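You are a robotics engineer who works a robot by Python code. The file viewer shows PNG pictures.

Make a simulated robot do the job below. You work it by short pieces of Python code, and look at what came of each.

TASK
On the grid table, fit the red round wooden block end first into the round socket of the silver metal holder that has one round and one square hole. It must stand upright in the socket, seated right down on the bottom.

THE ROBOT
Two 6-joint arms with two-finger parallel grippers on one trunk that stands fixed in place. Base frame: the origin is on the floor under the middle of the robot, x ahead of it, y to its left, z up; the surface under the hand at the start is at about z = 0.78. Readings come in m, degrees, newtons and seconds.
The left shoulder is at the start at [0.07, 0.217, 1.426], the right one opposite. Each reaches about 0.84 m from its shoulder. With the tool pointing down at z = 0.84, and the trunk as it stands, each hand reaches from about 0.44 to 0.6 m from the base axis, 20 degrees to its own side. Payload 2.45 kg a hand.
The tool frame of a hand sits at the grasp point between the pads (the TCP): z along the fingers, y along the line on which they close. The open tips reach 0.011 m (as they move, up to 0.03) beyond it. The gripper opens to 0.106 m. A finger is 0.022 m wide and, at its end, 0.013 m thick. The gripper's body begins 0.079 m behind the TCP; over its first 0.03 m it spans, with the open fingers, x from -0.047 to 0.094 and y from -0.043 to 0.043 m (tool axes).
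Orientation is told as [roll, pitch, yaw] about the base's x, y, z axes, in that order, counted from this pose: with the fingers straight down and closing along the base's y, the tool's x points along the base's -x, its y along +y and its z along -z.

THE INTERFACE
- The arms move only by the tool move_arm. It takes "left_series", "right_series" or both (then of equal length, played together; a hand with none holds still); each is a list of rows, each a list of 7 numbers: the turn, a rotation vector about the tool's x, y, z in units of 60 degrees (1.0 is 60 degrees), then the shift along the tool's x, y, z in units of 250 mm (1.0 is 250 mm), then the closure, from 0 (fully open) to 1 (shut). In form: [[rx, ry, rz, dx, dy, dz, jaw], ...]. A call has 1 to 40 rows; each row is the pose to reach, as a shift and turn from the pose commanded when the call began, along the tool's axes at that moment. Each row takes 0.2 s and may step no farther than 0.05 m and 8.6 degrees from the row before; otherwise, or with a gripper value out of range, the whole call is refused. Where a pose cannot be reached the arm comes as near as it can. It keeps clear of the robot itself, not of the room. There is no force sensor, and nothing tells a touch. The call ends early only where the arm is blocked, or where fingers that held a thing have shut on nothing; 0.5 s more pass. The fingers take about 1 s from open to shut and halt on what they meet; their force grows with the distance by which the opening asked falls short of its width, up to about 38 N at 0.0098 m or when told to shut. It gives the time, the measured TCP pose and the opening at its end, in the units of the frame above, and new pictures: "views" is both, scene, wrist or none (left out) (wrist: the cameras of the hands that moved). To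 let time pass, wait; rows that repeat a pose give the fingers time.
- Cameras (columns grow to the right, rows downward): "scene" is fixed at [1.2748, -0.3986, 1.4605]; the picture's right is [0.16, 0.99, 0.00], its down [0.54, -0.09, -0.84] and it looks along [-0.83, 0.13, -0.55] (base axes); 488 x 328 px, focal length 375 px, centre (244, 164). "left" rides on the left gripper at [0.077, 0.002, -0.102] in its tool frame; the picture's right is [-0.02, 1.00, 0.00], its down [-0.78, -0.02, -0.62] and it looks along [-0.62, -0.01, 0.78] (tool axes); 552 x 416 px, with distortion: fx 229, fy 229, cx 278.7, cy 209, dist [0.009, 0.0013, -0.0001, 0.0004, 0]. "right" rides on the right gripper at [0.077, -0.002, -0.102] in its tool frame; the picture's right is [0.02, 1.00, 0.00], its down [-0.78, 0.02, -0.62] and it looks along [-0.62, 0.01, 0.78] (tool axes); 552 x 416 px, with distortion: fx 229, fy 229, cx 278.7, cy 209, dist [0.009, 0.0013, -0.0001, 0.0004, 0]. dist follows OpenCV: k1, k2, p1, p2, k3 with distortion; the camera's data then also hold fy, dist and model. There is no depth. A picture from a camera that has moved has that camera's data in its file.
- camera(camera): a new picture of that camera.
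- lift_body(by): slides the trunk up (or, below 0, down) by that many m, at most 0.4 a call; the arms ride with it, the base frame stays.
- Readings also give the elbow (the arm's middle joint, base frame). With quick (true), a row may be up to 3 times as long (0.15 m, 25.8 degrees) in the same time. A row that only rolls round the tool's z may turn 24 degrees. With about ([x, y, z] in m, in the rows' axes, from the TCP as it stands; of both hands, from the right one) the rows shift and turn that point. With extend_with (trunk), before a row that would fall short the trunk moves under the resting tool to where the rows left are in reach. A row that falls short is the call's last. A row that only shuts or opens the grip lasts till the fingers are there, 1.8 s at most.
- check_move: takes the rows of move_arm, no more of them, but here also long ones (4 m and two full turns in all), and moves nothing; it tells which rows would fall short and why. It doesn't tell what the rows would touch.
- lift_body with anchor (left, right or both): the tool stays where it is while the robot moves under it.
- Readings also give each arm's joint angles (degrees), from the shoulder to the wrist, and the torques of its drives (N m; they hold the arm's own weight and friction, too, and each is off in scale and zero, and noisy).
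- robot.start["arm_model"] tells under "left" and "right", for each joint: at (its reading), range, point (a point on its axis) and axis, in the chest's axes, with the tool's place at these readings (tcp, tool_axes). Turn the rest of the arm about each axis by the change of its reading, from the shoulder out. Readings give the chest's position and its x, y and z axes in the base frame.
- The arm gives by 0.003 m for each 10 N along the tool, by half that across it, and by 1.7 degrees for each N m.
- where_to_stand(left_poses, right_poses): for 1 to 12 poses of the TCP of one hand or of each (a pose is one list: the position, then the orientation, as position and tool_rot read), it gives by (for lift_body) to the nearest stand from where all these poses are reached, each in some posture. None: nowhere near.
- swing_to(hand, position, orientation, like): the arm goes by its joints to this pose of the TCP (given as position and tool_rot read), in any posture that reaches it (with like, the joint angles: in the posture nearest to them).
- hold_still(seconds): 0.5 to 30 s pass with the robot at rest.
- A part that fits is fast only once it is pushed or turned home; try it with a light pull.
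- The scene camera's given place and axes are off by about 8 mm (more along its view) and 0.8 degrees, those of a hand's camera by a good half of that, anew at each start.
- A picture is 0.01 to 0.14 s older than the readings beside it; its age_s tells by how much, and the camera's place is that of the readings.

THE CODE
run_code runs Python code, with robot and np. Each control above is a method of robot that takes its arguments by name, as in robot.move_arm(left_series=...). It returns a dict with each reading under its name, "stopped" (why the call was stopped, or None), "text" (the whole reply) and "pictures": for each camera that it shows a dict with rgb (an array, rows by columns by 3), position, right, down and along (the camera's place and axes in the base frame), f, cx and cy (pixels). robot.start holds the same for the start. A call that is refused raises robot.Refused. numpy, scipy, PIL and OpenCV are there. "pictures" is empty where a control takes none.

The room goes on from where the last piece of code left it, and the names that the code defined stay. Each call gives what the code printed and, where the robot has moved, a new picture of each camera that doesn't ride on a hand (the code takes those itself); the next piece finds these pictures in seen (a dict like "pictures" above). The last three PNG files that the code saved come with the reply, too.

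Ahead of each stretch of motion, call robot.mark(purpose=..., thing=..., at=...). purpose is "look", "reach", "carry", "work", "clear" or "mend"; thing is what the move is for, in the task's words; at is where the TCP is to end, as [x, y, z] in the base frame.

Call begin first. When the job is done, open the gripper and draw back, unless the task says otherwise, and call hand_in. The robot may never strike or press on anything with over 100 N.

Request:
begin()

```text
The code runs in /workdir/runs/start0.
clock: 0.0
left_position: [0.5326, 0.216, 1.0093]
left_tool_rot: [0.0, 0.1, -0.1]
left_grip_width: 0.1062
left_joint angles: [22.7, 0.2, 0.0, 84.1, 0.2, -106.7, 0.0]
left_joint torques: [14.84, -0.16, -0.02, 6.09, -0.17, -0.15, 0.04]
left_elbow: [0.2124, 0.2162, 1.1588]
right_position: [0.2556, -0.7757, 1.0569]
right_tool_rot: [0.0, 0.2, 0.0]
right_grip_width: 0.1059
right_joint angles: [-8.8, 77.8, 0.0, 38.1, 89.5, -74.8, -52.8]
right_joint torques: [4.94, 21.36, 0.05, -1.27, -0.01, -0.03, -0.01]
right_elbow: [0.0891, -0.5058, 1.3609]
trunk travel left (down, up): [-0.899, 0.041]
chest position: [0.004, -0.003, 1.4253]
chest axes: [[1.0, 0.0002, -0.0022], [-0.0002, 1.0, 0.0019], [0.0022, -0.0019, 1.0]]
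at 0 s; pictures: scene
```

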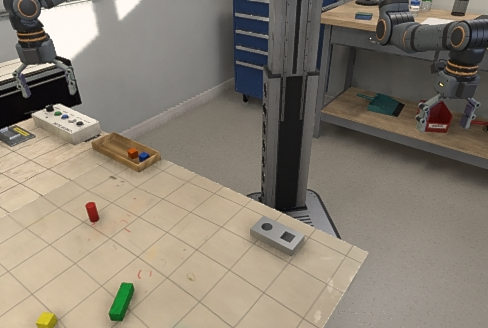

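```python
from PIL import Image
import cv2
print(robot.start.keys())
print(robot.start['arm_model'])
def save(p,name,s=2,crop=None):
    im=Image.fromarray(p['rgb'].astype('uint8'))
    if crop: im=im.crop(crop)
    im=im.resize((im.width*s,im.height*s),Image.BICUBIC); im.save(name)
P={}
for c in ['scene','left','right']:
    r=robot.camera(camera=c); P[c]=r['pictures'][c]
    print({k:v for k,v in P[c].items() if k!='rgb'})
    save(P[c],c+'.png',3 if c=='scene' else 2)
print({k:v for k,v in r.items() if k!='pictures'})
```

```text
dict_keys(['stopped', 'text', 'clock', 'left_position', 'left_tool_rot', 'left_grip_width', 'left_joint angles', 'left_joint torques', 'left_elbow', 'right_position', 'right_tool_rot', 'right_grip_width', 'right_joint angles', 'right_joint torques', 'right_elbow', 'trunk travel left (down, up)', 'chest position', 'chest axes', 'pictures', 'arm_model'])
{'left': {'at': [22.73, 0.17, 0.0, 84.06, 0.22, -106.72, -0.01], 'range': [[-66.0, 170.0], [-23.0, 147.0], [0.0, 0.0], [2.0, 144.0], [-164.0, 164.0], [-115.0, 55.0], [-172.0, 172.0]], 'point': [[0.0668, 0.1504, 0.0003], [0.0668, 0.2194, 0.0002], [0.1015, 0.2195, -0.0821], [0.2097, 0.2198, -0.2626], [0.317, 0.2199, -0.2608], [0.5267, 0.2201, -0.197], [0.5269, 0.22, -0.252]], 'axis': [[0.0, -1.0, 0.0019], [0.9214, 0.0007, 0.3885], [0.0, 0.0, 0.0], [0.0012, -1.0, -0.0009], [-0.9567, -0.0009, -0.291], [0.0001, -1.0, 0.0027], [-0.0034, 0.0027, 1.0]], 'slides': [False, False, False, False, False, False, False], 'tcp': [0.5275, 0.2195, -0.414], 'tool_axes': [[-1.0, 0.0001, -0.0034], [0.0001, 1.0, -0.0027], [0.0034, -0.0027, -1.0]]}, 'right': {'at': [-8.82, 77.75, 0.0, 38.05, 89.5, -74.85, -52.81], 'range': [[-66.0, 170.0], [-23.0, 147.0], [0.0, 0.0], [2.0, 144.0], [-164.0, 164.0], [-115.0, 55.0], [-172.0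, 172.0]], 'point': [[0.0668, -0.1449, 0.0009], [0.0668, -0.2139, 0.001], [0.0639, -0.3012, -0.0175], [0.0865, -0.5049, -0.0653], [0.1232, -0.6022, -0.0921], [0.2512, -0.771, -0.1484], [0.2514, -0.7712, -0.2034]], 'axis': [[0.0, -1.0, 0.0019], [-0.9885, 0.0003, 0.151], [0.0, 0.0, 0.0], [0.1476, -0.2103, 0.9664], [0.5841, -0.77, -0.2567], [-0.7968, -0.6042, -0.0008], [0.0035, -0.0034, -1.0]], 'slides': [False, False, False, False, False, False, False], 'tcp': [0.252, -0.7717, -0.3653], 'tool_axes': [[-1.0, 0.0004, -0.0035], [0.0004, 1.0, -0.0034], [0.0035, -0.0034, -1.0]]}}
{'position': array([ 1.2748, -0.3986,  1.4605]), 'right': array([0.1575, 0.9875, 0.    ]), 'down': array([ 0.5423, -0.0865, -0.8357]), 'along': array([-0.8253,  0.1316, -0.5491]), 'f': 374.9, 'cx': 244.0, 'cy': 164.0, 'age_s': 0.045}
{'position': array([0.4544, 0.217 , 1.113 ]), 'right': array([0.0218, 0.9998, 0.0041]), 'down': array([ 0.7841, -0.0196,  0.6204]), 'along': array([ 0.6203, -0.0103, -0.7844]), 'f': 229.0, 'cx': 278.7, 'cy': 209.0, 'fy': 229.0, 'dist': array([ 0.009 ,  0.0013, -0.0001,  0.0004,  0.    ]), 'model': 'radial', 'age_s': 0.034}
{'position': array([ 0.1802, -0.7779,  1.1565]), 'right': array([-2.040e-02,  9.998e-01,  8.000e-04]), 'down': array([0.784 , 0.0155, 0.6206]), 'along': array([ 0.6204,  0.0133, -0.7842]), 'f': 229.0, 'cx': 278.7, 'cy': 209.0, 'fy': 229.0, 'dist': array([ 0.009 ,  0.0013, -0.0001,  0.0004,  0.    ]), 'model': 'radial', 'age_s': 0.028}
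{'stopped': None, 'text': 'taken', 'taken': ''}
at 0 s; pictures: scene.png, left.png, right.png
```

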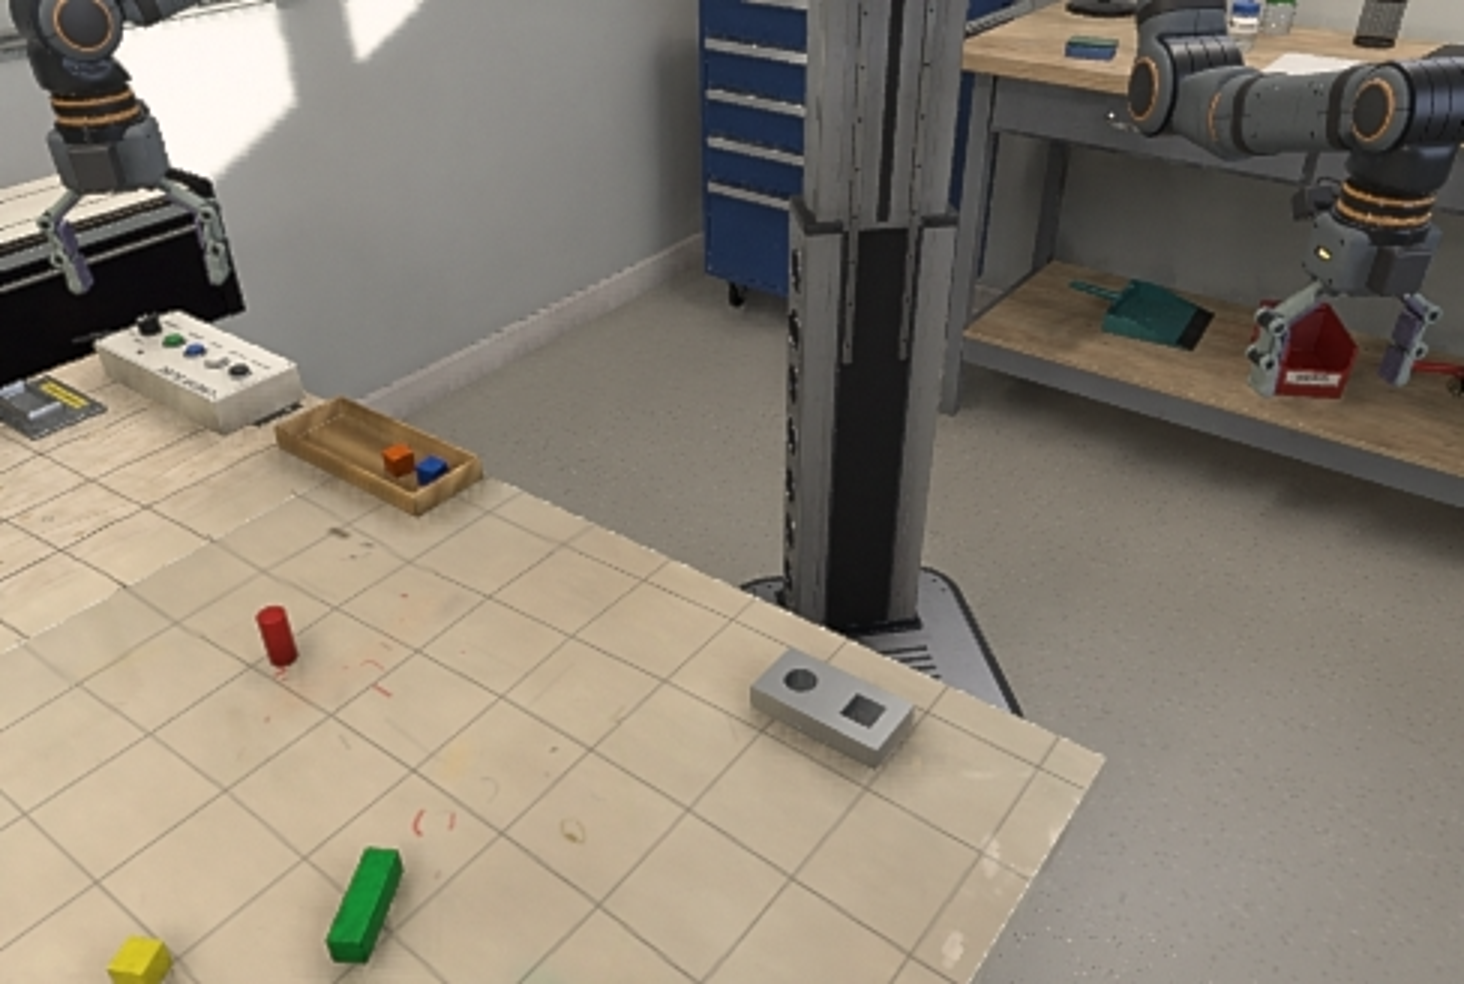

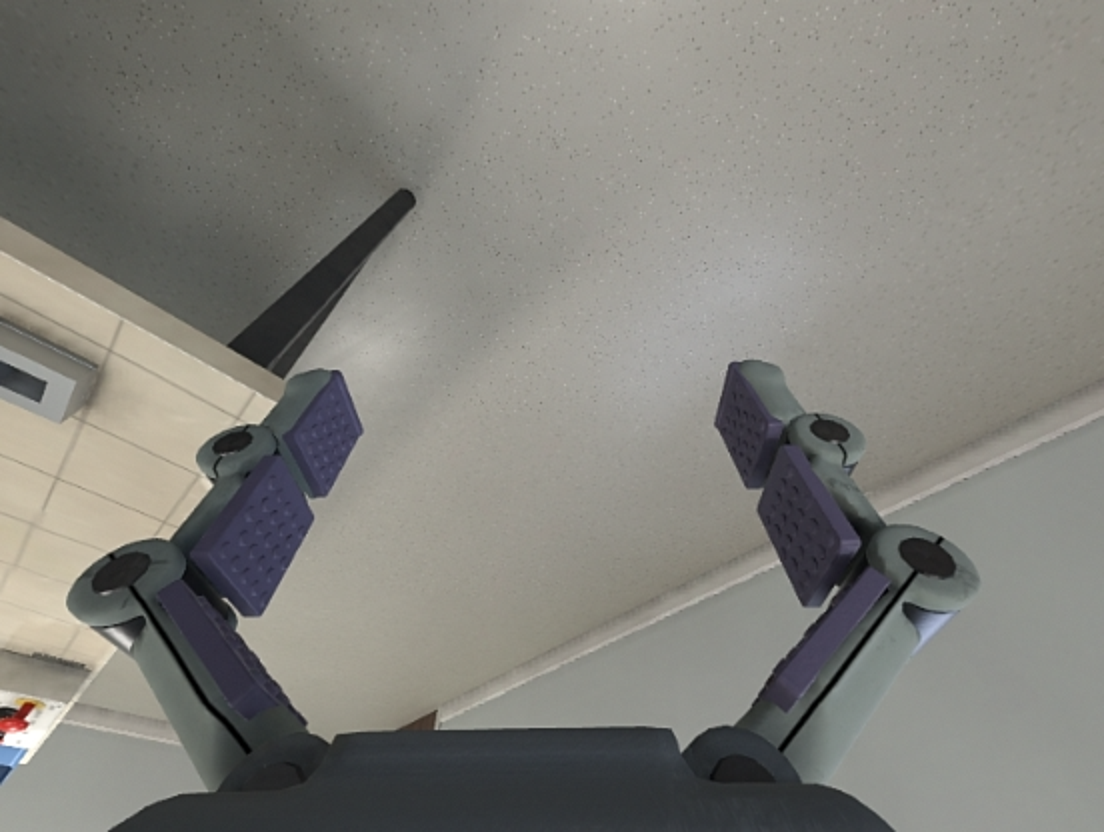

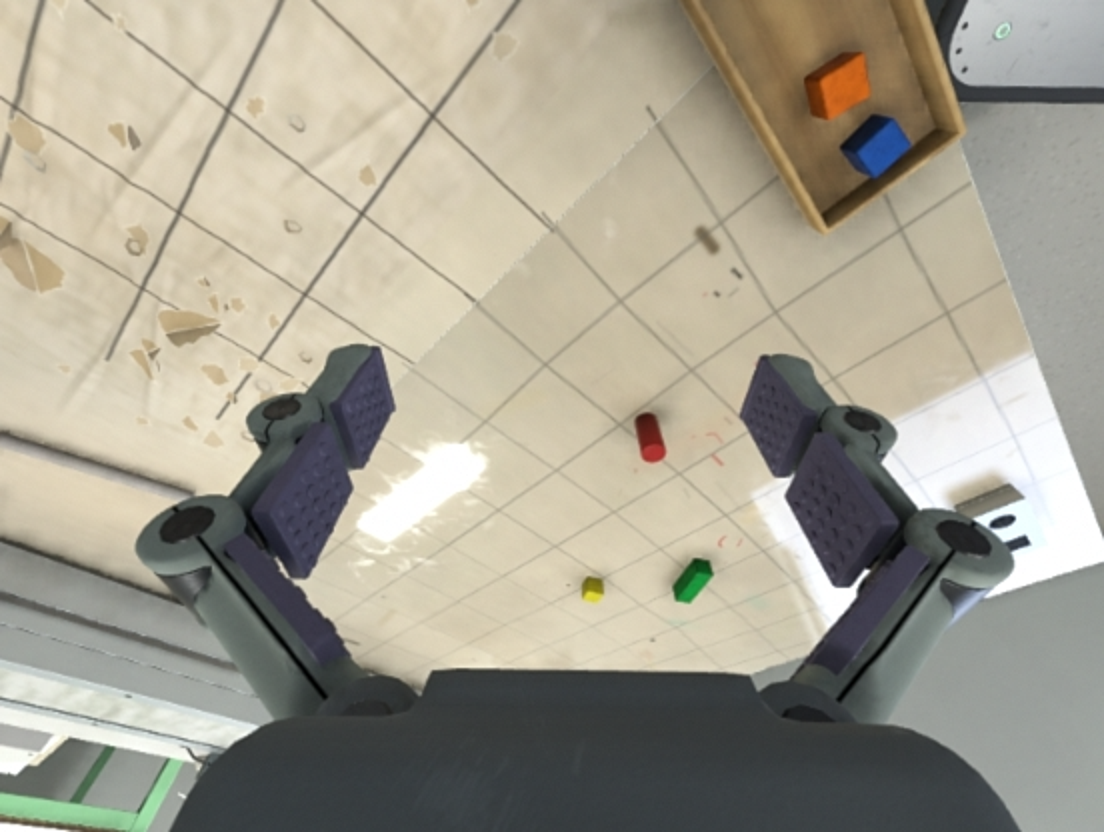

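```python
from scipy.spatial.transform import Rotation as Rot
def ray(p,u,v):
    if 'dist' in p:
        K=np.array([[p['f'],0,p['cx']],[0,p['fy'],p['cy']],[0,0,1]])
        x,y=cv2.undistortPoints(np.array([[[u,v]]],float),K,np.array(p['dist']))[0,0]
    else: x,y=(u-p['cx'])/p['f'],(v-p['cy'])/p['f']
    d=p['along']+x*p['right']+y*p['down']; return np.array(p['position']),d/np.linalg.norm(d)
def onz(p,u,v,z):
    o,d=ray(p,u,v); return o+d*(z-o[2])/d[2]
def tri(rs):
    A=sum(np.eye(3)-np.outer(d,d) for o,d in rs); b=sum((np.eye(3)-np.outer(d,d))@o for o,d in rs)
    x=np.linalg.solve(A,b); return x,[np.linalg.norm(np.cross(x-o,d)) for o,d in rs]
np.set_printoptions(precision=4,suppress=True)
s=P['scene'];R_=P['right'];L_=P['left']
print('red top',tri([ray(s,272/3,614/3),ray(R_,654/2,452/2)]))
print('red bot',tri([ray(s,284/3,657/3),ray(R_,646/2,421/2)]), onz(s,284/3,657/3,.78))
print('hole',tri([ray(s,800/3,680/3),ray(R_,1002/2,522/2)]),onz(s,800/3,680/3,.81))
print('sq',tri([ray(s,863/3,710/3),ray(R_,1019/2,543/2)]),onz(s,863/3,710/3,.81))
print('yellow',tri([ray(s,138/3,955/3),ray(R_,593/2,593/2)]))
print('orange',tri([ray(s,398/3,453/3),ray(R_,843/2,85/2)]))
for n,(u,v) in dict(corner=(1105,757),e1=(975,980),e2=(490,478)).items(): print(n,onz(s,u/3,v/3,.78))
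save(s,'a.png',12,(240,205,315,265)); save(s,'b.png',12,(70,190,120,235)); save(R_,'c.png',12,(305,195,350,240))
```

```text
red top (array([ 0.4689, -0.6766,  0.8389]), [np.float64(0.004592251862385977), np.float64(0.004592251862385897)])
red bot (array([ 0.4702, -0.6766,  0.7908]), [np.float64(0.004616863414475307), np.float64(0.004616863414474902)]) [ 0.4557 -0.6766  0.78  ]
hole (array([ 0.6001, -0.2395,  0.8109]), [np.float64(0.008936803497729713), np.float64(0.00893680349772978)]) [ 0.59   -0.2316  0.81  ]
sq (array([ 0.6401, -0.195 ,  0.8098]), [np.float64(0.007566857904555569), np.float64(0.00756685790455566)]) [ 0.6328 -0.1883  0.81  ]
yellow (array([ 0.7709, -0.7137,  0.8035]), [np.float64(0.0019911139484161617), np.float64(0.0019911139484163113)])
orange (array([ 0.1888, -0.5999,  0.8209]), [np.float64(0.008807379061586474), np.float64(0.008807379061586547)])
corner [0.6862 0.0016 0.78  ]
e1 [ 0.8598 -0.1691  0.78  ]
e2 [ 0.1809 -0.4994  0.78  ]
at 0 s; pictures: a.png, b.png, c.png
```

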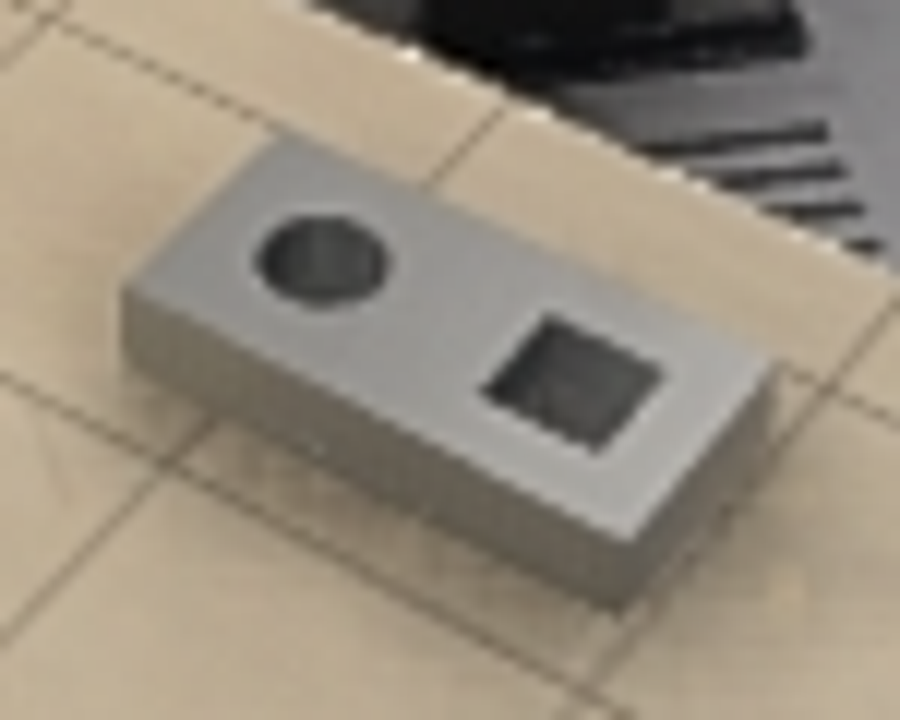

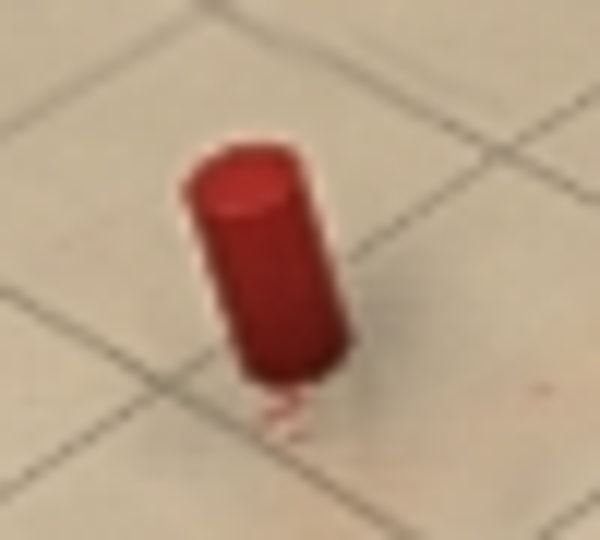

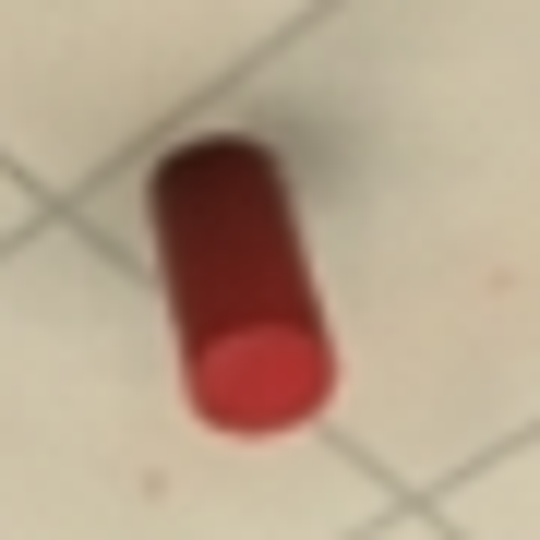

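```python
for yaw in [0,-20,-40,-60,20]:
    poses=[[0.465,-0.675,0.825,0,0,yaw],[0.465,-0.675,0.92,0,0,yaw],[0.595,-0.235,0.92,0,0,yaw],[0.595,-0.235,0.825,0,0,yaw]]
    r=robot.where_to_stand(right_poses=poses); print(yaw,{k:v for k,v in r.items() if k!='pictures'})
AM=robot.start['arm_model']['right']
def fk(q,am=AM):
    T=np.eye(4); pts=[]
    for i in range(7):
        a=np.array(am['axis'][i]); p=np.array(am['point'][i])
        pts.append(T[:3,:3]@p+T[:3,3])
        if np.linalg.norm(a)<.1: continue
        Rm=Rot.from_rotvec(a/np.linalg.norm(a)*np.radians(q[i]-am['at'][i])).as_matrix()
        M=np.eye(4);M[:3,:3]=Rm;M[:3,3]=p-Rm@p;T=T@M
    return T[:3,:3]@np.array(am['tcp'])+T[:3,3],T[:3,:3]@np.array(am['tool_axes']).T,pts
R0=np.diag([-1.,1,-1])
def rpy2R(r): return Rot.from_euler('xyz',r,degrees=True).as_matrix()@R0
def R2rpy(Rm): return Rot.from_matrix(Rm@R0).as_euler('xyz',degrees=True)
from scipy.optimize import least_squares
def ik(p,rpy,chest,q0):
    idx=[0,1,3,4,5,6]; rg=np.array(AM['range'])[idx]
    def f(x):
        q=np.zeros(7);q[idx]=x; a,Rm,_=fk(q)
        return np.r_[a+chest-p,0.3*Rot.from_matrix(Rm@rpy2R(rpy).T).as_rotvec()]
    s=least_squares(f,np.clip(np.array(q0)[idx],rg[:,0]+.1,rg[:,1]-.1),bounds=(rg[:,0],rg[:,1]))
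    q=np.zeros(7);q[idx]=s.x; return q,np.linalg.norm(s.fun),fk(q)[2][3]+chest
ch=np.array(robot.start['chest position'])
for by in [0,-.1,-.2,-.25,-.3,-.35]:
    for p in [[0.2556,-0.7757,1.0569],[0.465,-0.675,0.825],[0.465,-0.675,0.92],[0.595,-0.235,0.92],[0.595,-0.235,0.825]]:
        q,e,el=ik(np.array(p),[0,0,0],ch+[0,0,by],AM['at']); print(by,p,q.round(0),round(e,4),el.round(2))
```

```text
0 {'stopped': None, 'text': 'by: None', 'by': None}
-20 {'stopped': None, 'text': 'by: None', 'by': None}
-40 {'stopped': None, 'text': 'by: None', 'by': None}
-60 {'stopped': None, 'text': 'by: None', 'by': None}
20 {'stopped': None, 'text': 'by: None', 'by': None}
0 [0.2556, -0.7757, 1.0569] [ -4.  76.   0.  36.  85. -76. -54.] 0.0 [ 0.1  -0.51  1.35]
0 [0.465, -0.675, 0.825] [ 37.  39.   0.  11.  35. -53. -45.] 0.0808 [ 0.23 -0.41  1.26]
0 [0.465, -0.675, 0.92] [ 45.  43.   0.  11.  31. -64. -46.] 0.0398 [ 0.25 -0.42  1.29]
0 [0.595, -0.235, 0.92] [ 39.   2.   0.  43.   2. -82.  -1.] 0.0 [ 0.28 -0.23  1.21]
0 [0.595, -0.235, 0.825] [ 47.   2.   0.  11.   1. -56.  -2.] 0.0237 [ 0.31 -0.23  1.25]
-0.1 [0.2556, -0.7757, 1.0569] [-16.  90.   0.  37. 103. -82. -54.] 0.0131 [ 0.1  -0.51  1.32]
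-0.1 [0.465, -0.675, 0.825] [ 45.  43.   0.  11.  31. -65. -46.] 0.0379 [ 0.25 -0.42  1.2 ]
-0.1 [0.465, -0.675, 0.92] [ 56.  47.   0.  11.  25. -76. -47.] 0.0086 [ 0.26 -0.43  1.24]
-0.1 [0.595, -0.235, 0.92] [  37.    2.    0.   64.    2. -101.   -1.] 0.0 [ 0.27 -0.23  1.11]
-0.1 [0.595, -0.235, 0.825] [ 38.   2.   0.  44.   2. -83.  -1.] 0.0 [ 0.28 -0.23  1.11]
-0.2 [0.2556, -0.7757, 1.0569] [  14.   90.    0.   37.   79. -100.  -54.] 0.0138 [ 0.1  -0.51  1.23]
-0.2 [0.465, -0.675, 0.825] [ 56.  47.   0.  11.  24. -77. -47.] 0.0074 [ 0.26 -0.43  1.14]
-0.2 [0.465, -0.675, 0.92] [ 50.  52.   0.  33.  30. -95. -41.] 0.0 [ 0.23 -0.45  1.13]
-0.2 [0.595, -0.235, 0.92] [  42.    2.    0.   73.    2. -115.   -1.] 0.0025 [ 0.29 -0.23  1.02]
-0.2 [0.595, -0.235, 0.825] [  37.    2.    0.   65.    2. -102.   -1.] 0.0 [ 0.27 -0.23  1.01]
-0.25 [0.2556, -0.7757, 1.0569] [  27.   90.    0.   40.   68. -108.  -54.] 0.0058 [ 0.1  -0.51  1.19]
-0.25 [0.465, -0.675, 0.825] [ 53.  49.   0.  24.  27. -87. -44.] 0.0 [ 0.24 -0.44  1.08]
-0.25 [0.465, -0.675, 0.92] [  53.   53.    0.   38.   30. -102.  -40.] 0.0 [ 0.23 -0.46  1.09]
-0.25 [0.595, -0.235, 0.92] [  48.    3.    0.   69.    2. -115.   -1.] 0.0321 [ 0.31 -0.23  1.  ]
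-0.25 [0.595, -0.235, 0.825] [  39.    2.    0.   70.    2. -109.   -1.] 0.0 [ 0.28 -0.23  0.96]
-0.3 [0.2556, -0.7757, 1.0569] [   6.  103.    0.   37.   92. -104.  -53.] 0.0 [ 0.09 -0.51  1.19]
-0.3 [0.465, -0.675, 0.825] [ 50.  52.   0.  34.  30. -96. -41.] 0.0 [ 0.23 -0.45  1.03]
-0.3 [0.465, -0.675, 0.92] [  59.   54.    0.   39.   26. -108.  -41.] 0.0 [ 0.24 -0.46  1.06]
-0.3 [0.595, -0.235, 0.92] [  57.    2.    0.   59.    2. -115.   -1.] 0.0577 [ 0.34 -0.23  0.99]
-0.3 [0.595, -0.235, 0.825] [  42.    2.    0.   73.    2. -115.   -1.] 0.0056 [ 0.29 -0.23  0.93]
-0.35 [0.2556, -0.7757, 1.0569] [ -19.  114.    0.   20.  116. -104.  -63.] 0.0 [ 0.14 -0.49  1.18]
-0.35 [0.465, -0.675, 0.825] [  53.   54.    0.   38.   29. -103.  -40.] 0.0 [ 0.23 -0.46  1.  ]
-0.35 [0.465, -0.675, 0.92] [-52. 127.   0.  37. 150. -80. -41.] 0.0 [ 0.23 -0.45  1.16]
-0.35 [0.595, -0.235, 0.92] [  77.    2.    0.   33.    1. -115.   -2.] 0.0726 [ 0.37 -0.23  1.04]
-0.35 [0.595, -0.235, 0.825] [  48.    3.    0.   69.    2. -115.   -1.] 0.0349 [ 0.31 -0.23  0.9 ]
at 0 s; pictures: scene
```

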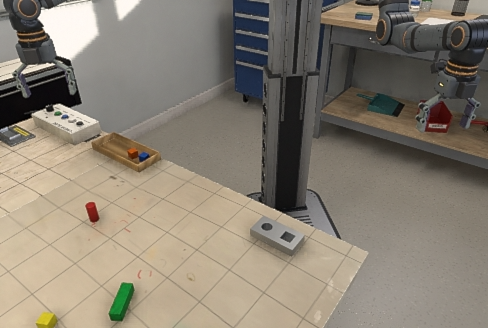

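```python
cmd={'p':np.array(robot.start['right_position']),'R':rpy2R(robot.start['right_tool_rot']),'jaw':0.0}
def rows_to(p,Rm=None,jaw=None,n=None,via=None,v=0.03):
    p=np.array(p,float); Rm=cmd['R'] if Rm is None else Rm; jaw=cmd['jaw'] if jaw is None else jaw
    rv=Rot.from_matrix(cmd['R'].T@Rm).as_rotvec()
    L=np.linalg.norm(p-cmd['p']) if via is None else np.linalg.norm(p-via)+np.linalg.norm(via-cmd['p'])
    if n is None: n=int(max(2,np.ceil(1.5*L/v),np.ceil(1.5*np.degrees(np.linalg.norm(rv))/7)))
    rows=[]
    for i in range(1,n+1):
        t=i/n; s=t*t*(3-2*t)
        q=cmd['p']+(p-cmd['p'])*s if via is None else (1-s)**2*cmd['p']+2*s*(1-s)*np.array(via)+s*s*p
        rows.append([*map(float,rv*s/np.radians(60)),*map(float,cmd['R'].T@(q-cmd['p'])/0.25),float(cmd['jaw']+(jaw-cmd['jaw'])*t)])
    return rows,dict(p=p,R=Rm,jaw=jaw)
LOG=[]
def show(r):
    for k in ['stopped','clock','right_position','right_tool_rot','right_grip_width','right_joint angles','right_joint torques','chest position','left_position']: print(k,r.get(k))
def go(p,**k):
    rows,new=rows_to(p,**k)
    r=robot.move_arm(right_series=rows); cmd.update(new); LOG.append(r); show(r); return r
V=[dict(name='start',pic=P['right'],scene=P['scene'],r=robot.start)]
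def snap(name,r,n=4):
    ps=[robot.camera(camera='right')['pictures']['right'] for i in range(n)]
    p=dict(ps[-1]); p['rgb']=np.mean([x['rgb'] for x in ps],0)
    ss=[robot.camera(camera='scene')['pictures']['scene'] for i in range(n)]
    s=dict(ss[-1]); s['rgb']=np.mean([x['rgb'] for x in ss],0)
    V.append(dict(name=name,pic=p,scene=s,r=r)); save(p,name+'.png',2); print([x['position'] for x in ps]); return p
V=[]; snap('v0',robot.start)
rows,_=rows_to([0.46,-0.675,1.16],Rm=rpy2R([0,0,0]),jaw=0.3)
print(len(rows),robot.check_move(right_series=rows)['text'])
print(robot.where_to_stand(right_poses=[[0.467,-0.677,0.84,0,0,0],[0.46,-0.675,0.91,0,0,0]])['text'])
print(robot.where_to_stand(right_poses=[[0.595,-0.235,0.84,0,0,0],[0.595,-0.235,0.92,0,0,0]])['text'])
print(robot.start['text'])
```

```text
[array([ 0.1802, -0.7779,  1.1565]), array([ 0.1802, -0.7779,  1.1565]), array([ 0.1802, -0.7779,  1.1565]), array([ 0.1802, -0.7779,  1.1565])]
13 every row is in reach
by: None
by: -0.2
clock: 0.0
left_position: [0.5326, 0.216, 1.0093]
left_tool_rot: [0.0, 0.1, -0.1]
left_grip_width: 0.1062
left_joint angles: [22.7, 0.2, 0.0, 84.1, 0.2, -106.7, 0.0]
left_joint torques: [14.84, -0.16, -0.02, 6.09, -0.17, -0.15, 0.04]
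left_elbow: [0.2124, 0.2162, 1.1588]
right_position: [0.2556, -0.7757, 1.0569]
right_tool_rot: [0.0, 0.2, 0.0]
right_grip_width: 0.1059
right_joint angles: [-8.8, 77.8, 0.0, 38.1, 89.5, -74.8, -52.8]
right_joint torques: [4.94, 21.36, 0.05, -1.27, -0.01, -0.03, -0.01]
right_elbow: [0.0891, -0.5058, 1.3609]
trunk travel left (down, up): [-0.899, 0.041]
chest position: [0.004, -0.003, 1.4253]
chest axes: [[1.0, 0.0002, -0.0022], [-0.0002, 1.0, 0.0019], [0.0022, -0.0019, 1.0]]
at 0 s; pictures: scene, v0.png
```

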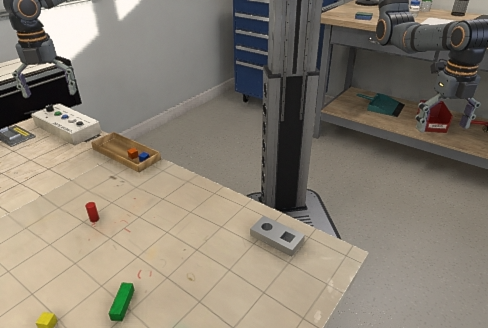

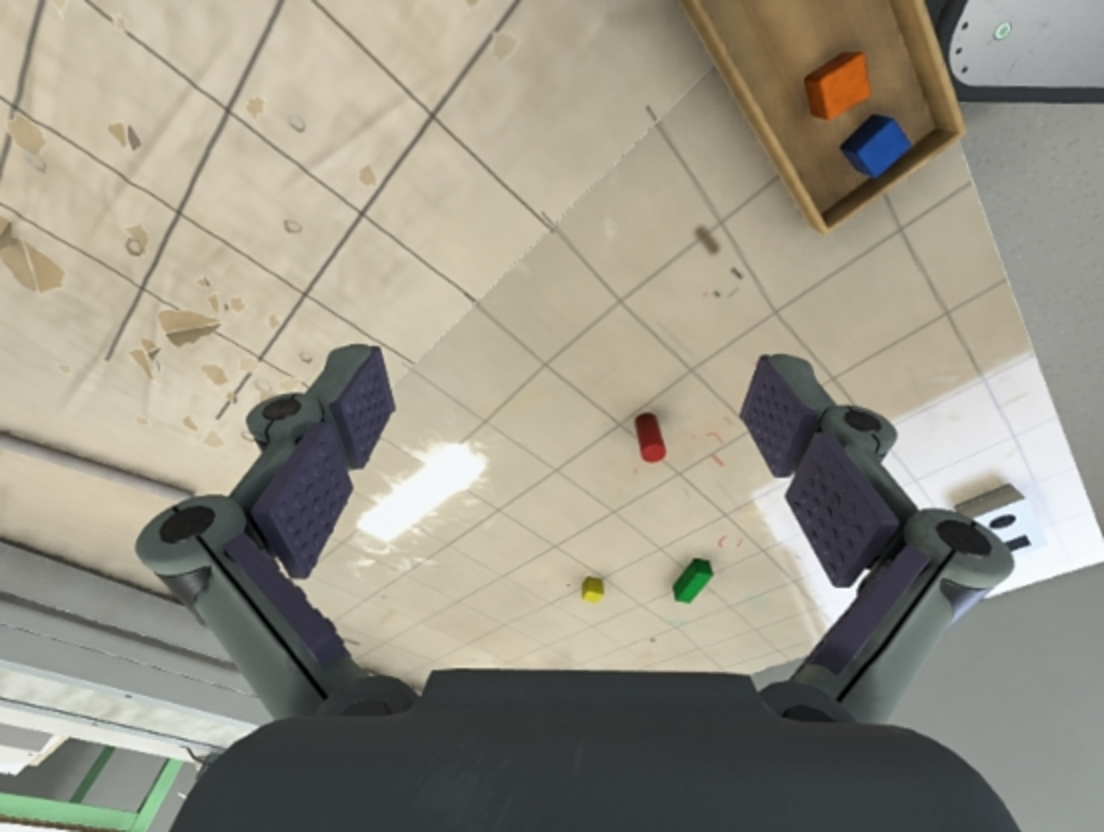

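```python
for p in [[0.467,-0.677,1.09],[0.467,-0.677,1.07],[0.475,-0.685,1.09],[0.475,-0.685,1.11],[0.48,-0.69,1.12],[0.48,-0.69,1.15],[0.49,-0.70,1.15]]:
    rows,_=rows_to(p,Rm=rpy2R([0,0,0]),jaw=0.3); print(p,robot.check_move(right_series=rows)['text'], ik(np.array(p),[0,0,0],ch,[50,50,0,30,30,-90,-40])[:2])
for pit in [-5,-10,-15]:
  for yaw in [-30,-45]:
    print(pit,yaw,robot.where_to_stand(right_poses=[[0.467,-0.677,0.84,0,pit,yaw],[0.46,-0.675,0.91,0,pit,yaw],[0.595,-0.235,0.84,0,pit,yaw],[0.595,-0.235,0.92,0,pit,yaw]])['text'])
```

```text
[0.467, -0.677, 1.09] every row is in reach (array([ 54.064 ,  49.5772,   0.    ,  24.0902,  26.5298, -89.2098,
       -44.0395]), np.float64(4.178913706906931e-10))
[0.467, -0.677, 1.07] every row is in reach (array([ 61.9374,  47.8812,   0.    ,  10.9142,  20.6217, -81.9667,
       -47.3854]), np.float64(5.2416753554368957e-05))
[0.475, -0.685, 1.09] right hand would fall short: row 11, 12 (row 11: the arm is stretched; short by 0.006 m and 0.0 degrees; the last pose is in reach with the trunk moved by -0.05 m; with extend_with the robot looks for a place from which the rows are in reach) (array([ 64.7318,  48.2746,   0.    ,  10.92  ,  18.6486, -83.3709,
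       -47.4891]), np.float64(0.005685504668846204))
[0.475, -0.685, 1.11] every row is in reach (array([ 67.345 ,  48.6446,   0.    ,  10.9193,  16.8235, -85.5568,
       -47.6622]), np.float64(0.002837579299802641))
[0.48, -0.69, 1.12] right hand would fall short: row 12, 13 (row 12: the arm is stretched; short by 0.011 m and 0.0 degrees; the last pose is in reach with the trunk moved by -0.1 m; with extend_with the robot looks for a place from which the rows are in reach) (array([ 68.781 ,  48.7694,   0.    ,  10.917 ,  15.7788, -86.0619,
       -47.7098]), np.float64(0.007286486825805337))
[0.48, -0.69, 1.15] right hand would fall short: row 13 (row 13: the arm is stretched; short by 0.004 m and 0.0 degrees; the last pose is in reach with the trunk moved by -0.05 m; with extend_with the robot looks for a place from which the rows are in reach) (array([ 72.8137,  49.1525,   0.    ,  10.9169,  12.8823, -89.1809,
       -47.9777]), np.float64(0.004394661794082562))
[0.49, -0.7, 1.15] right hand would fall short: row 11, 12, 13, 14 (row 11: the arm is stretched; short by 0.021 m and 0.0 degrees; no clear posture reaches the last pose from here; it does with the tool turned by [-30.0, 0.0, 0.0] degrees about the base axes; with extend_with the robot looks for a place from which the rows are in reach) (array([ 72.9506,  49.0687,   0.    ,  10.917 ,  12.7386, -87.9857,
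       -47.8958]), np.float64(0.015800302451000052))
-5 -30 by: None
-5 -45 by: None
-10 -30 by: None
-10 -45 by: None
-15 -30 by: -0.2
-15 -45 by: -0.2
at 0 s; pictures: scene
```

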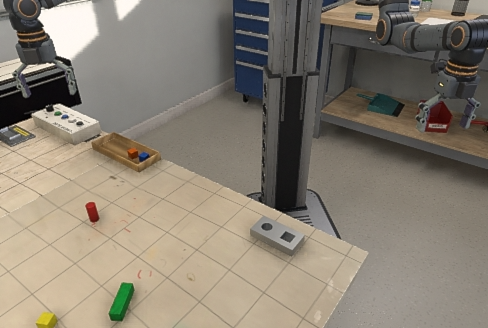

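```python
RPY=[0,-15,-45]; RG=rpy2R(RPY); print(RG)
for by in [-.16,-.18,-.2]:
    for p in [[0.467,-0.677,0.835],[0.475,-0.685,0.835],[0.45,-0.66,0.91],[0.467,-0.677,0.92],[0.53,-0.45,0.92],[0.595,-0.235,0.92],[0.595,-0.235,0.835]]:
        q,e,el=ik(np.array(p),RPY,ch+[0,0,by],[40,30,0,50,20,-90,0]); print(by,p,q.round(0),round(e,4),el.round(2))
rows,_=rows_to([0.445,-0.655,1.10],Rm=RG,jaw=0.3)
print(len(rows),robot.check_move(right_series=rows)['text'])
```

```text
[[-0.683   0.7071  0.183 ]
 [ 0.683   0.7071 -0.183 ]
 [-0.2588  0.     -0.9659]]
-0.16 [0.467, -0.677, 0.835] [ 23.  51.   0.  46.  43. -68.  13.] 0.0 [ 0.17 -0.45  1.1 ]
-0.16 [0.475, -0.685, 0.835] [ 29.  49.   0.  39.  39. -67.   9.] 0.0 [ 0.19 -0.44  1.11]
-0.16 [0.45, -0.66, 0.91] [  7.  65.   0.  68.  57. -74.  26.] 0.0 [ 0.12 -0.49  1.14]
-0.16 [0.467, -0.677, 0.92] [ 19.  60.   0.  59.  50. -78.  19.] 0.0 [ 0.15 -0.47  1.13]
-0.16 [0.53, -0.45, 0.92] [ 19.  36.   0.  90.  25. -98.  42.] 0.0 [ 0.18 -0.39  1.05]
-0.16 [0.595, -0.235, 0.92] [  31.   -3.    0.   83.  -14. -103.   42.] 0.0 [ 0.25 -0.2   1.03]
-0.16 [0.595, -0.235, 0.835] [ 27.  -3.   0.  73. -13. -90.  45.] 0.0 [ 0.23 -0.2   1.02]
-0.18 [0.467, -0.677, 0.835] [ 21.  53.   0.  50.  44. -71.  15.] 0.0 [ 0.16 -0.45  1.09]
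-0.18 [0.475, -0.685, 0.835] [ 27.  51.   0.  44.  41. -70.  11.] 0.0 [ 0.18 -0.45  1.09]
-0.18 [0.45, -0.66, 0.91] [  7.  68.   0.  70.  60. -75.  27.] 0.0 [ 0.11 -0.49  1.14]
-0.18 [0.467, -0.677, 0.92] [ 19.  62.   0.  61.  51. -80.  20.] 0.0 [ 0.14 -0.48  1.12]
-0.18 [0.53, -0.45, 0.92] [  20.   37.    0.   91.   27. -101.   43.] 0.0 [ 0.18 -0.4   1.03]
-0.18 [0.595, -0.235, 0.92] [  32.   -4.    0.   85.  -14. -106.   41.] 0.0 [ 0.25 -0.2   1.01]
-0.18 [0.595, -0.235, 0.835] [ 28.  -3.   0.  76. -13. -93.  44.] 0.0 [ 0.24 -0.2   1.  ]
-0.2 [0.467, -0.677, 0.835] [ 20.  55.   0.  54.  46. -73.  17.] 0.0 [ 0.16 -0.46  1.08]
-0.2 [0.475, -0.685, 0.835] [ 26.  53.   0.  48.  43. -73.  13.] 0.0 [ 0.18 -0.45  1.08]
-0.2 [0.45, -0.66, 0.91] [  6.  70.   0.  72.  63. -77.  28.] 0.0 [ 0.11 -0.5   1.13]
-0.2 [0.467, -0.677, 0.92] [ 19.  63.   0.  63.  53. -82.  21.] 0.0 [ 0.14 -0.48  1.11]
-0.2 [0.53, -0.45, 0.92] [  22.   38.    0.   92.   28. -103.   43.] 0.0 [ 0.19 -0.4   1.02]
-0.2 [0.595, -0.235, 0.92] [  34.   -4.    0.   86.  -14. -109.   41.] 0.0 [ 0.26 -0.2   1.  ]
-0.2 [0.595, -0.235, 0.835] [ 28.  -3.   0.  78. -14. -96.  44.] 0.0 [ 0.24 -0.2   0.98]
12 right hand would fall short: row 4, 5, 6, 7, 8, 9, 10, 11, 12 (row 4: the arm can't take that pose from this posture; short by 0.019 m and 4.0 degrees; another posture of the arm reaches the last pose; with extend_with the robot looks for a place from which the rows are in reach)
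at 0 s; pictures: scene
```

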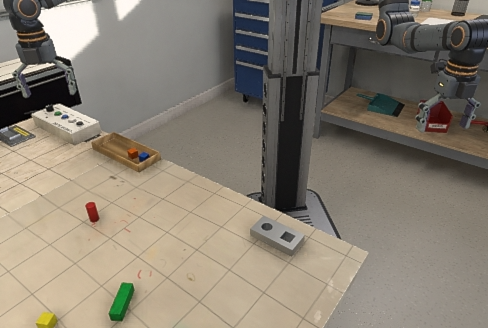

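```python
def pathA(pe,n=13,pw=2.0,jaw=0.3):
    rows=[];q=AM['at'];out=[]
    for i in range(1,n+1):
        t=i/n;s=t*t*(3-2*t)
        p=cmd['p']+(np.array(pe)-cmd['p'])*s
        rp=[0,0.2*(1-s)-15*s**pw,-45*s]
        q,e,el=ik(p,rp,ch,q); out.append((q.round(0),round(e,4)))
        rv=Rot.from_matrix(cmd['R'].T@rpy2R(rp)).as_rotvec()
        rows.append([*map(float,rv/np.radians(60)),*map(float,cmd['R'].T@(p-cmd['p'])/.25),jaw*t])
    return rows,out
for pw in [1,2]:
    rows,out=pathA([0.458,-0.668,1.06],pw=pw)
    for o in out: print(o)
    print(robot.check_move(right_series=rows)['text'])
```

```text
(array([ -4.,  76.,   0.,  37.,  85., -76., -53.]), np.float64(0.0))
(array([ -5.,  76.,   0.,  39.,  86., -76., -49.]), np.float64(0.0))
(array([ -7.,  77.,   0.,  42.,  88., -74., -43.]), np.float64(0.0))
(array([ -8.,  77.,   0.,  45.,  89., -73., -36.]), np.float64(0.0))
(array([ -8.,  77.,   0.,  49.,  88., -71., -27.]), np.float64(0.0))
(array([ -7.,  76.,   0.,  53.,  85., -70., -18.]), np.float64(0.0))
(array([ -4.,  74.,   0.,  56.,  81., -70.,  -9.]), np.float64(0.0))
(array([ -0.,  72.,   0.,  58.,  75., -70.,  -0.]), np.float64(0.0))
(array([  4.,  69.,   0.,  60.,  68., -72.,   7.]), np.float64(0.0))
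(array([  7.,  66.,   0.,  62.,  62., -73.,  14.]), np.float64(0.0))
(array([ 10.,  63.,   0.,  62.,  57., -74.,  18.]), np.float64(0.0))
(array([ 12.,  61.,   0.,  62.,  54., -75.,  21.]), np.float64(0.0))
(array([ 13.,  60.,   0.,  63.,  52., -75.,  22.]), np.float64(0.0))
every row is in reach
(array([ -3.,  76.,   0.,  36.,  84., -77., -53.]), np.float64(0.0))
(array([ -2.,  75.,   0.,  38.,  82., -77., -49.]), np.float64(0.0))
(array([ -0.,  74.,   0.,  40.,  80., -78., -43.]), np.float64(0.0))
(array([  2.,  73.,   0.,  42.,  78., -79., -37.]), np.float64(0.0))
(array([  4.,  72.,   0.,  44.,  75., -79., -29.]), np.float64(0.0))
(array([  6.,  70.,   0.,  47.,  72., -79., -21.]), np.float64(0.0))
(array([  8.,  69.,   0.,  50.,  70., -78., -12.]), np.float64(0.0))
(array([  9.,  67.,   0.,  54.,  67., -78.,  -3.]), np.float64(0.0))
(array([ 10.,  66.,   0.,  57.,  64., -77.,   5.]), np.float64(0.0))
(array([ 11.,  64.,   0.,  59.,  60., -76.,  12.]), np.float64(0.0))
(array([ 12.,  62.,   0.,  61.,  56., -75.,  17.]), np.float64(0.0))
(array([ 13.,  61.,   0.,  62.,  53., -75.,  21.]), np.float64(0.0))
(array([ 13.,  60.,   0.,  63.,  52., -75.,  22.]), np.float64(0.0))
every row is in reach
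at 0 s; pictures: scene
```

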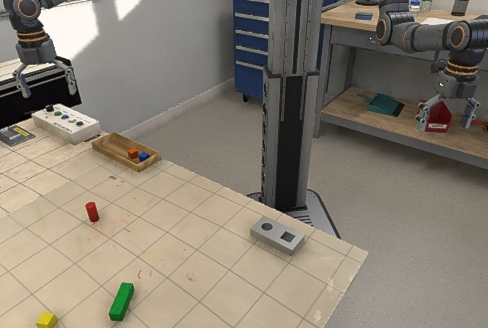

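```python
robot.mark(purpose='reach',thing='red round wooden block',at=[0.467,-0.677,0.84])
rows,out=pathA([0.455,-0.665,1.06],pw=2,n=12)
r=robot.move_arm(right_series=rows); show(r)
cmd.update(p=np.array([0.455,-0.665,1.06]),R=RG,jaw=0.3)
snap('v1',r);
```

```text
stopped None
clock 4.0
right_position [0.453, -0.6632, 1.0598]
right_tool_rot [-0.1, -15.2, -45.1]
right_grip_width 0.0745
right_joint angles [8.8, 63.3, 0.0, 66.5, 55.6, -74.0, 25.3]
right_joint torques [9.62, 17.68, 0.13, 2.32, -0.1, 0.26, -0.09]
chest position [0.0034, -0.0024, 1.4257]
left_position [0.5329, 0.2161, 1.0095]
[array([ 0.3807, -0.5923,  1.1387]), array([ 0.3807, -0.5923,  1.1387]), array([ 0.3807, -0.5923,  1.1387]), array([ 0.3807, -0.5923,  1.1387])]
at 4 s; pictures: scene, v1.png
```

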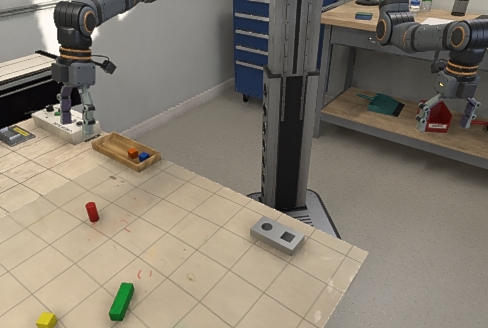

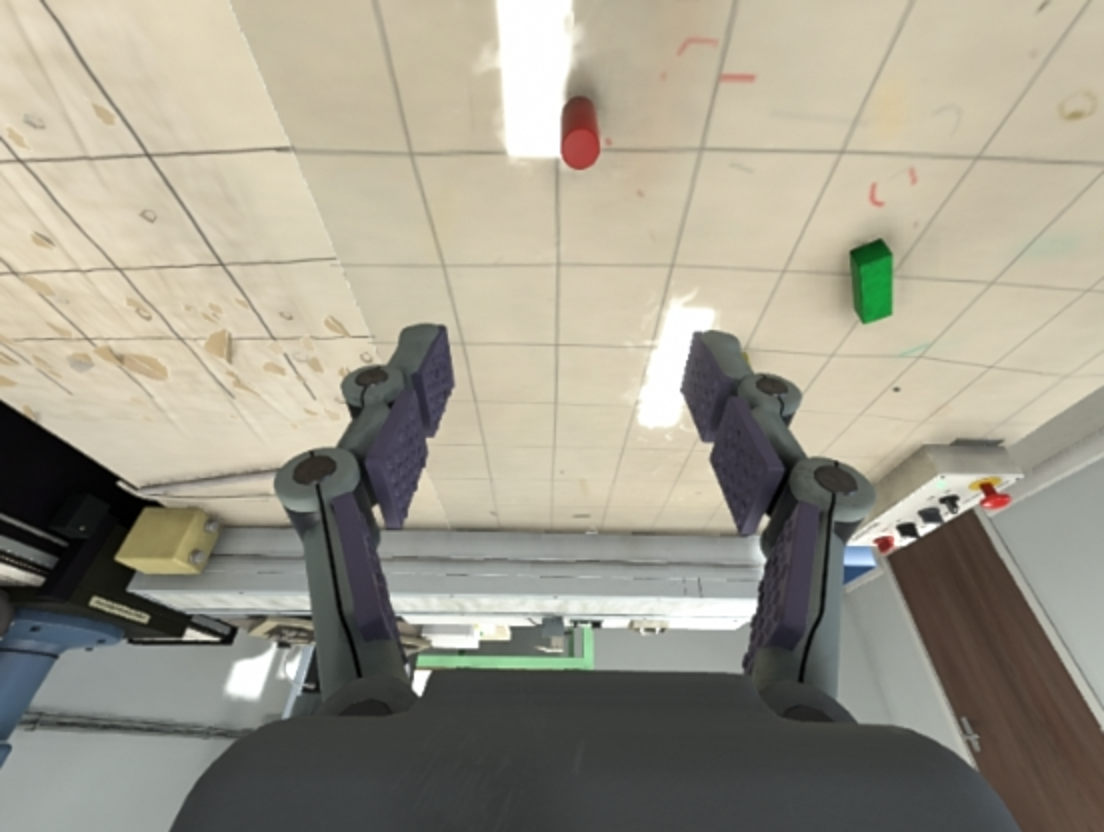

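```python
def px(u,v,s=2,o=(0,0)): return ((u+.5)/s-.5+o[0],(v+.5)/s-.5+o[1])
print(tri([ray(V[0]['pic'],*px(262,378,12,(305,195))),ray(V[1]['pic'],*px(580,148))]))
print(tri([ray(V[0]['pic'],*px(213,183,12,(305,195))),ray(V[1]['pic'],*px(579,115))]))
print('grid',tri([ray(V[0]['pic'],*px(62,208,12,(305,195))),ray(V[1]['pic'],*px(558,152))]))
print('grid',tri([ray(V[0]['pic'],*px(415,497,12,(305,195))),ray(V[1]['pic'],*px(702,151))]))
save(V[1]['pic'],'a.png',12,(265,40,315,95))
```

```text
(array([ 0.4857, -0.6771,  0.8222]), [np.float64(6.312743669806415e-05), np.float64(6.31274366982841e-05)])
(array([ 0.4862, -0.6772,  0.7699]), [np.float64(0.00013845570439139656), np.float64(0.0001384557043910375)])
grid (array([ 0.4929, -0.7043,  0.7704]), [np.float64(0.0006776120570429332), np.float64(0.0006776120570430654)])
grid (array([ 0.5687, -0.6257,  0.767 ]), [np.float64(0.001006705184880197), np.float64(0.0010067051848802835)])
at 4 s; pictures: a.png
```

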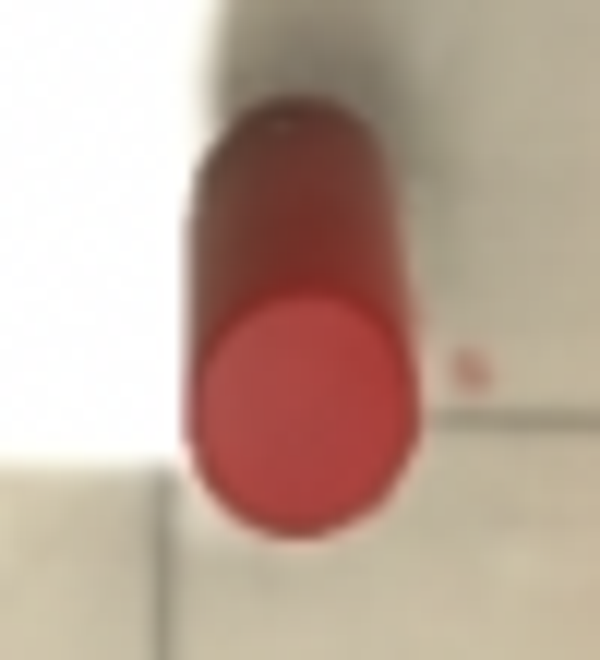

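```python
robot.mark(purpose='reach',thing='red round wooden block',at=[0.482,-0.675,0.835])
r=robot.lift_body(by=-0.17); show(r); cmd['p']=cmd['p']+[0,0,-0.17]
snap('v2',r);
```

```text
stopped None
clock 6.5
right_position [0.454, -0.6627, 0.8911]
right_tool_rot [-0.1, -15.2, -45.1]
right_grip_width 0.0745
right_joint angles [8.9, 63.3, 0.0, 66.5, 55.6, -74.1, 25.2]
right_joint torques [9.36, 17.01, 0.03, 2.22, -0.21, 0.25, -0.06]
chest position [0.003, -0.001, 1.2566]
left_position [0.5333, 0.2154, 0.8403]
[array([ 0.3815, -0.5936,  0.9694]), array([ 0.3815, -0.5936,  0.9694]), array([ 0.3815, -0.5936,  0.9694]), array([ 0.3815, -0.5936,  0.9694])]
at 7 s; pictures: scene, v2.png
```

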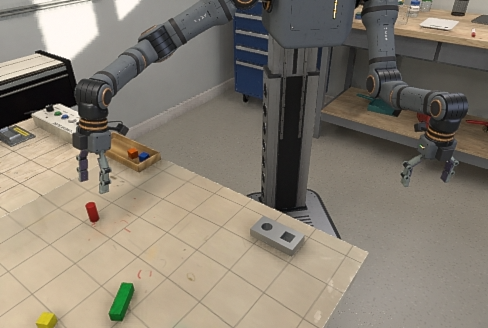

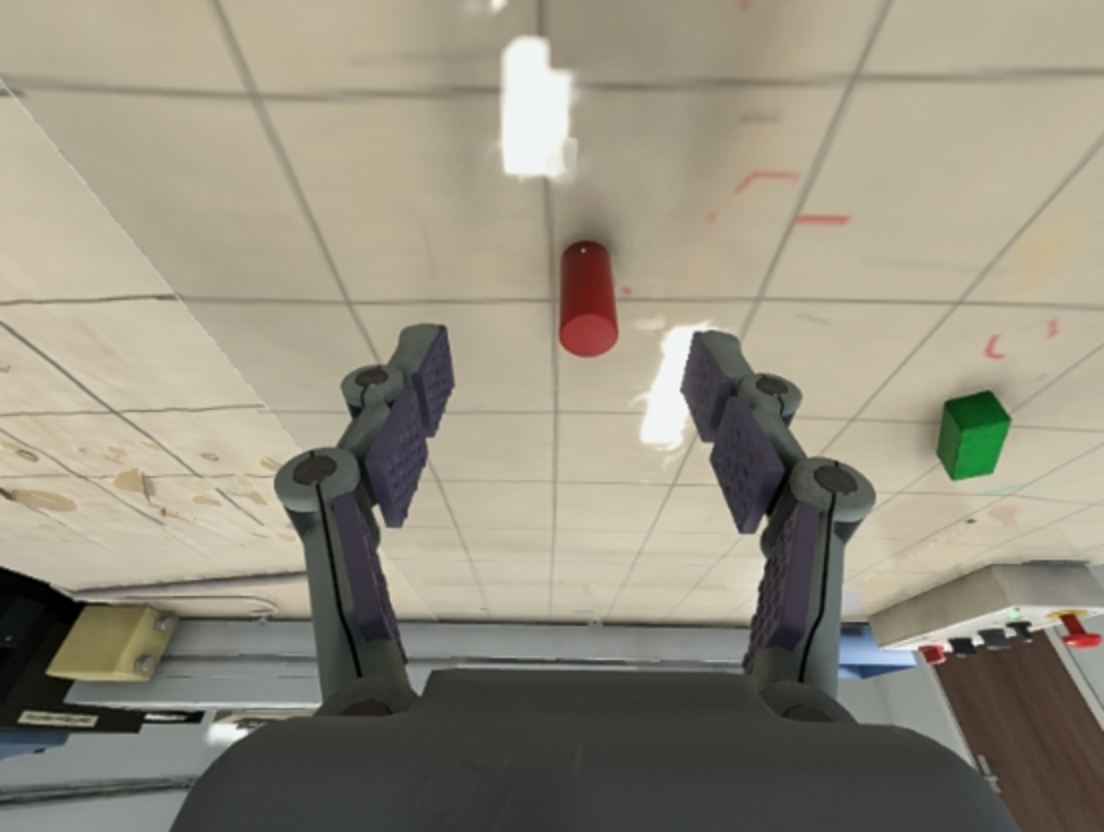

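```python
print(tri([ray(V[0]['pic'],*px(262,378,12,(305,195))),ray(V[1]['pic'],*px(303,415,12,(265,40))),ray(V[2]['pic'],*px(588.5,335))]))
print(tri([ray(V[1]['pic'],*px(303,415,12,(265,40))),ray(V[2]['pic'],*px(588.5,335))]))
print('grid',tri([ray(V[0]['pic'],*px(62,208,12,(305,195))),ray(V[1]['pic'],*px(558,152)),ray(V[2]['pic'],*px(552,300))]))
def two(p,c1,c2,s,name,g=0.6):
    a=(255*(p['rgb']/255.)**g).astype('uint8')
    ims=[Image.fromarray(a).crop(c) for c in (c1,c2)]
    ims=[np.array(i.resize((i.width*s,i.height*s),Image.BICUBIC)) for i in ims]
    Image.fromarray(np.hstack(ims)).save(name)
two(V[0]['pic'],(120,165,205,300),(365,165,450,300),8,'a.png')
two(V[2]['pic'],(165,155,235,270),(335,155,405,270),8,'b.png')
```

```text
(array([ 0.4854, -0.6775,  0.8249]), [np.float64(0.0015464402209447693), np.float64(0.0008715657830885748), np.float64(0.0019720709922222777)])
(array([ 0.4828, -0.6749,  0.8316]), [np.float64(0.00011753652415901435), np.float64(0.00011753652415900105)])
grid (array([ 0.4915, -0.7047,  0.774 ]), [np.float64(0.001722121142555956), np.float64(0.0012819637429725057), np.float64(0.0017928355824934179)])
at 7 s; pictures: a.png, b.png
```

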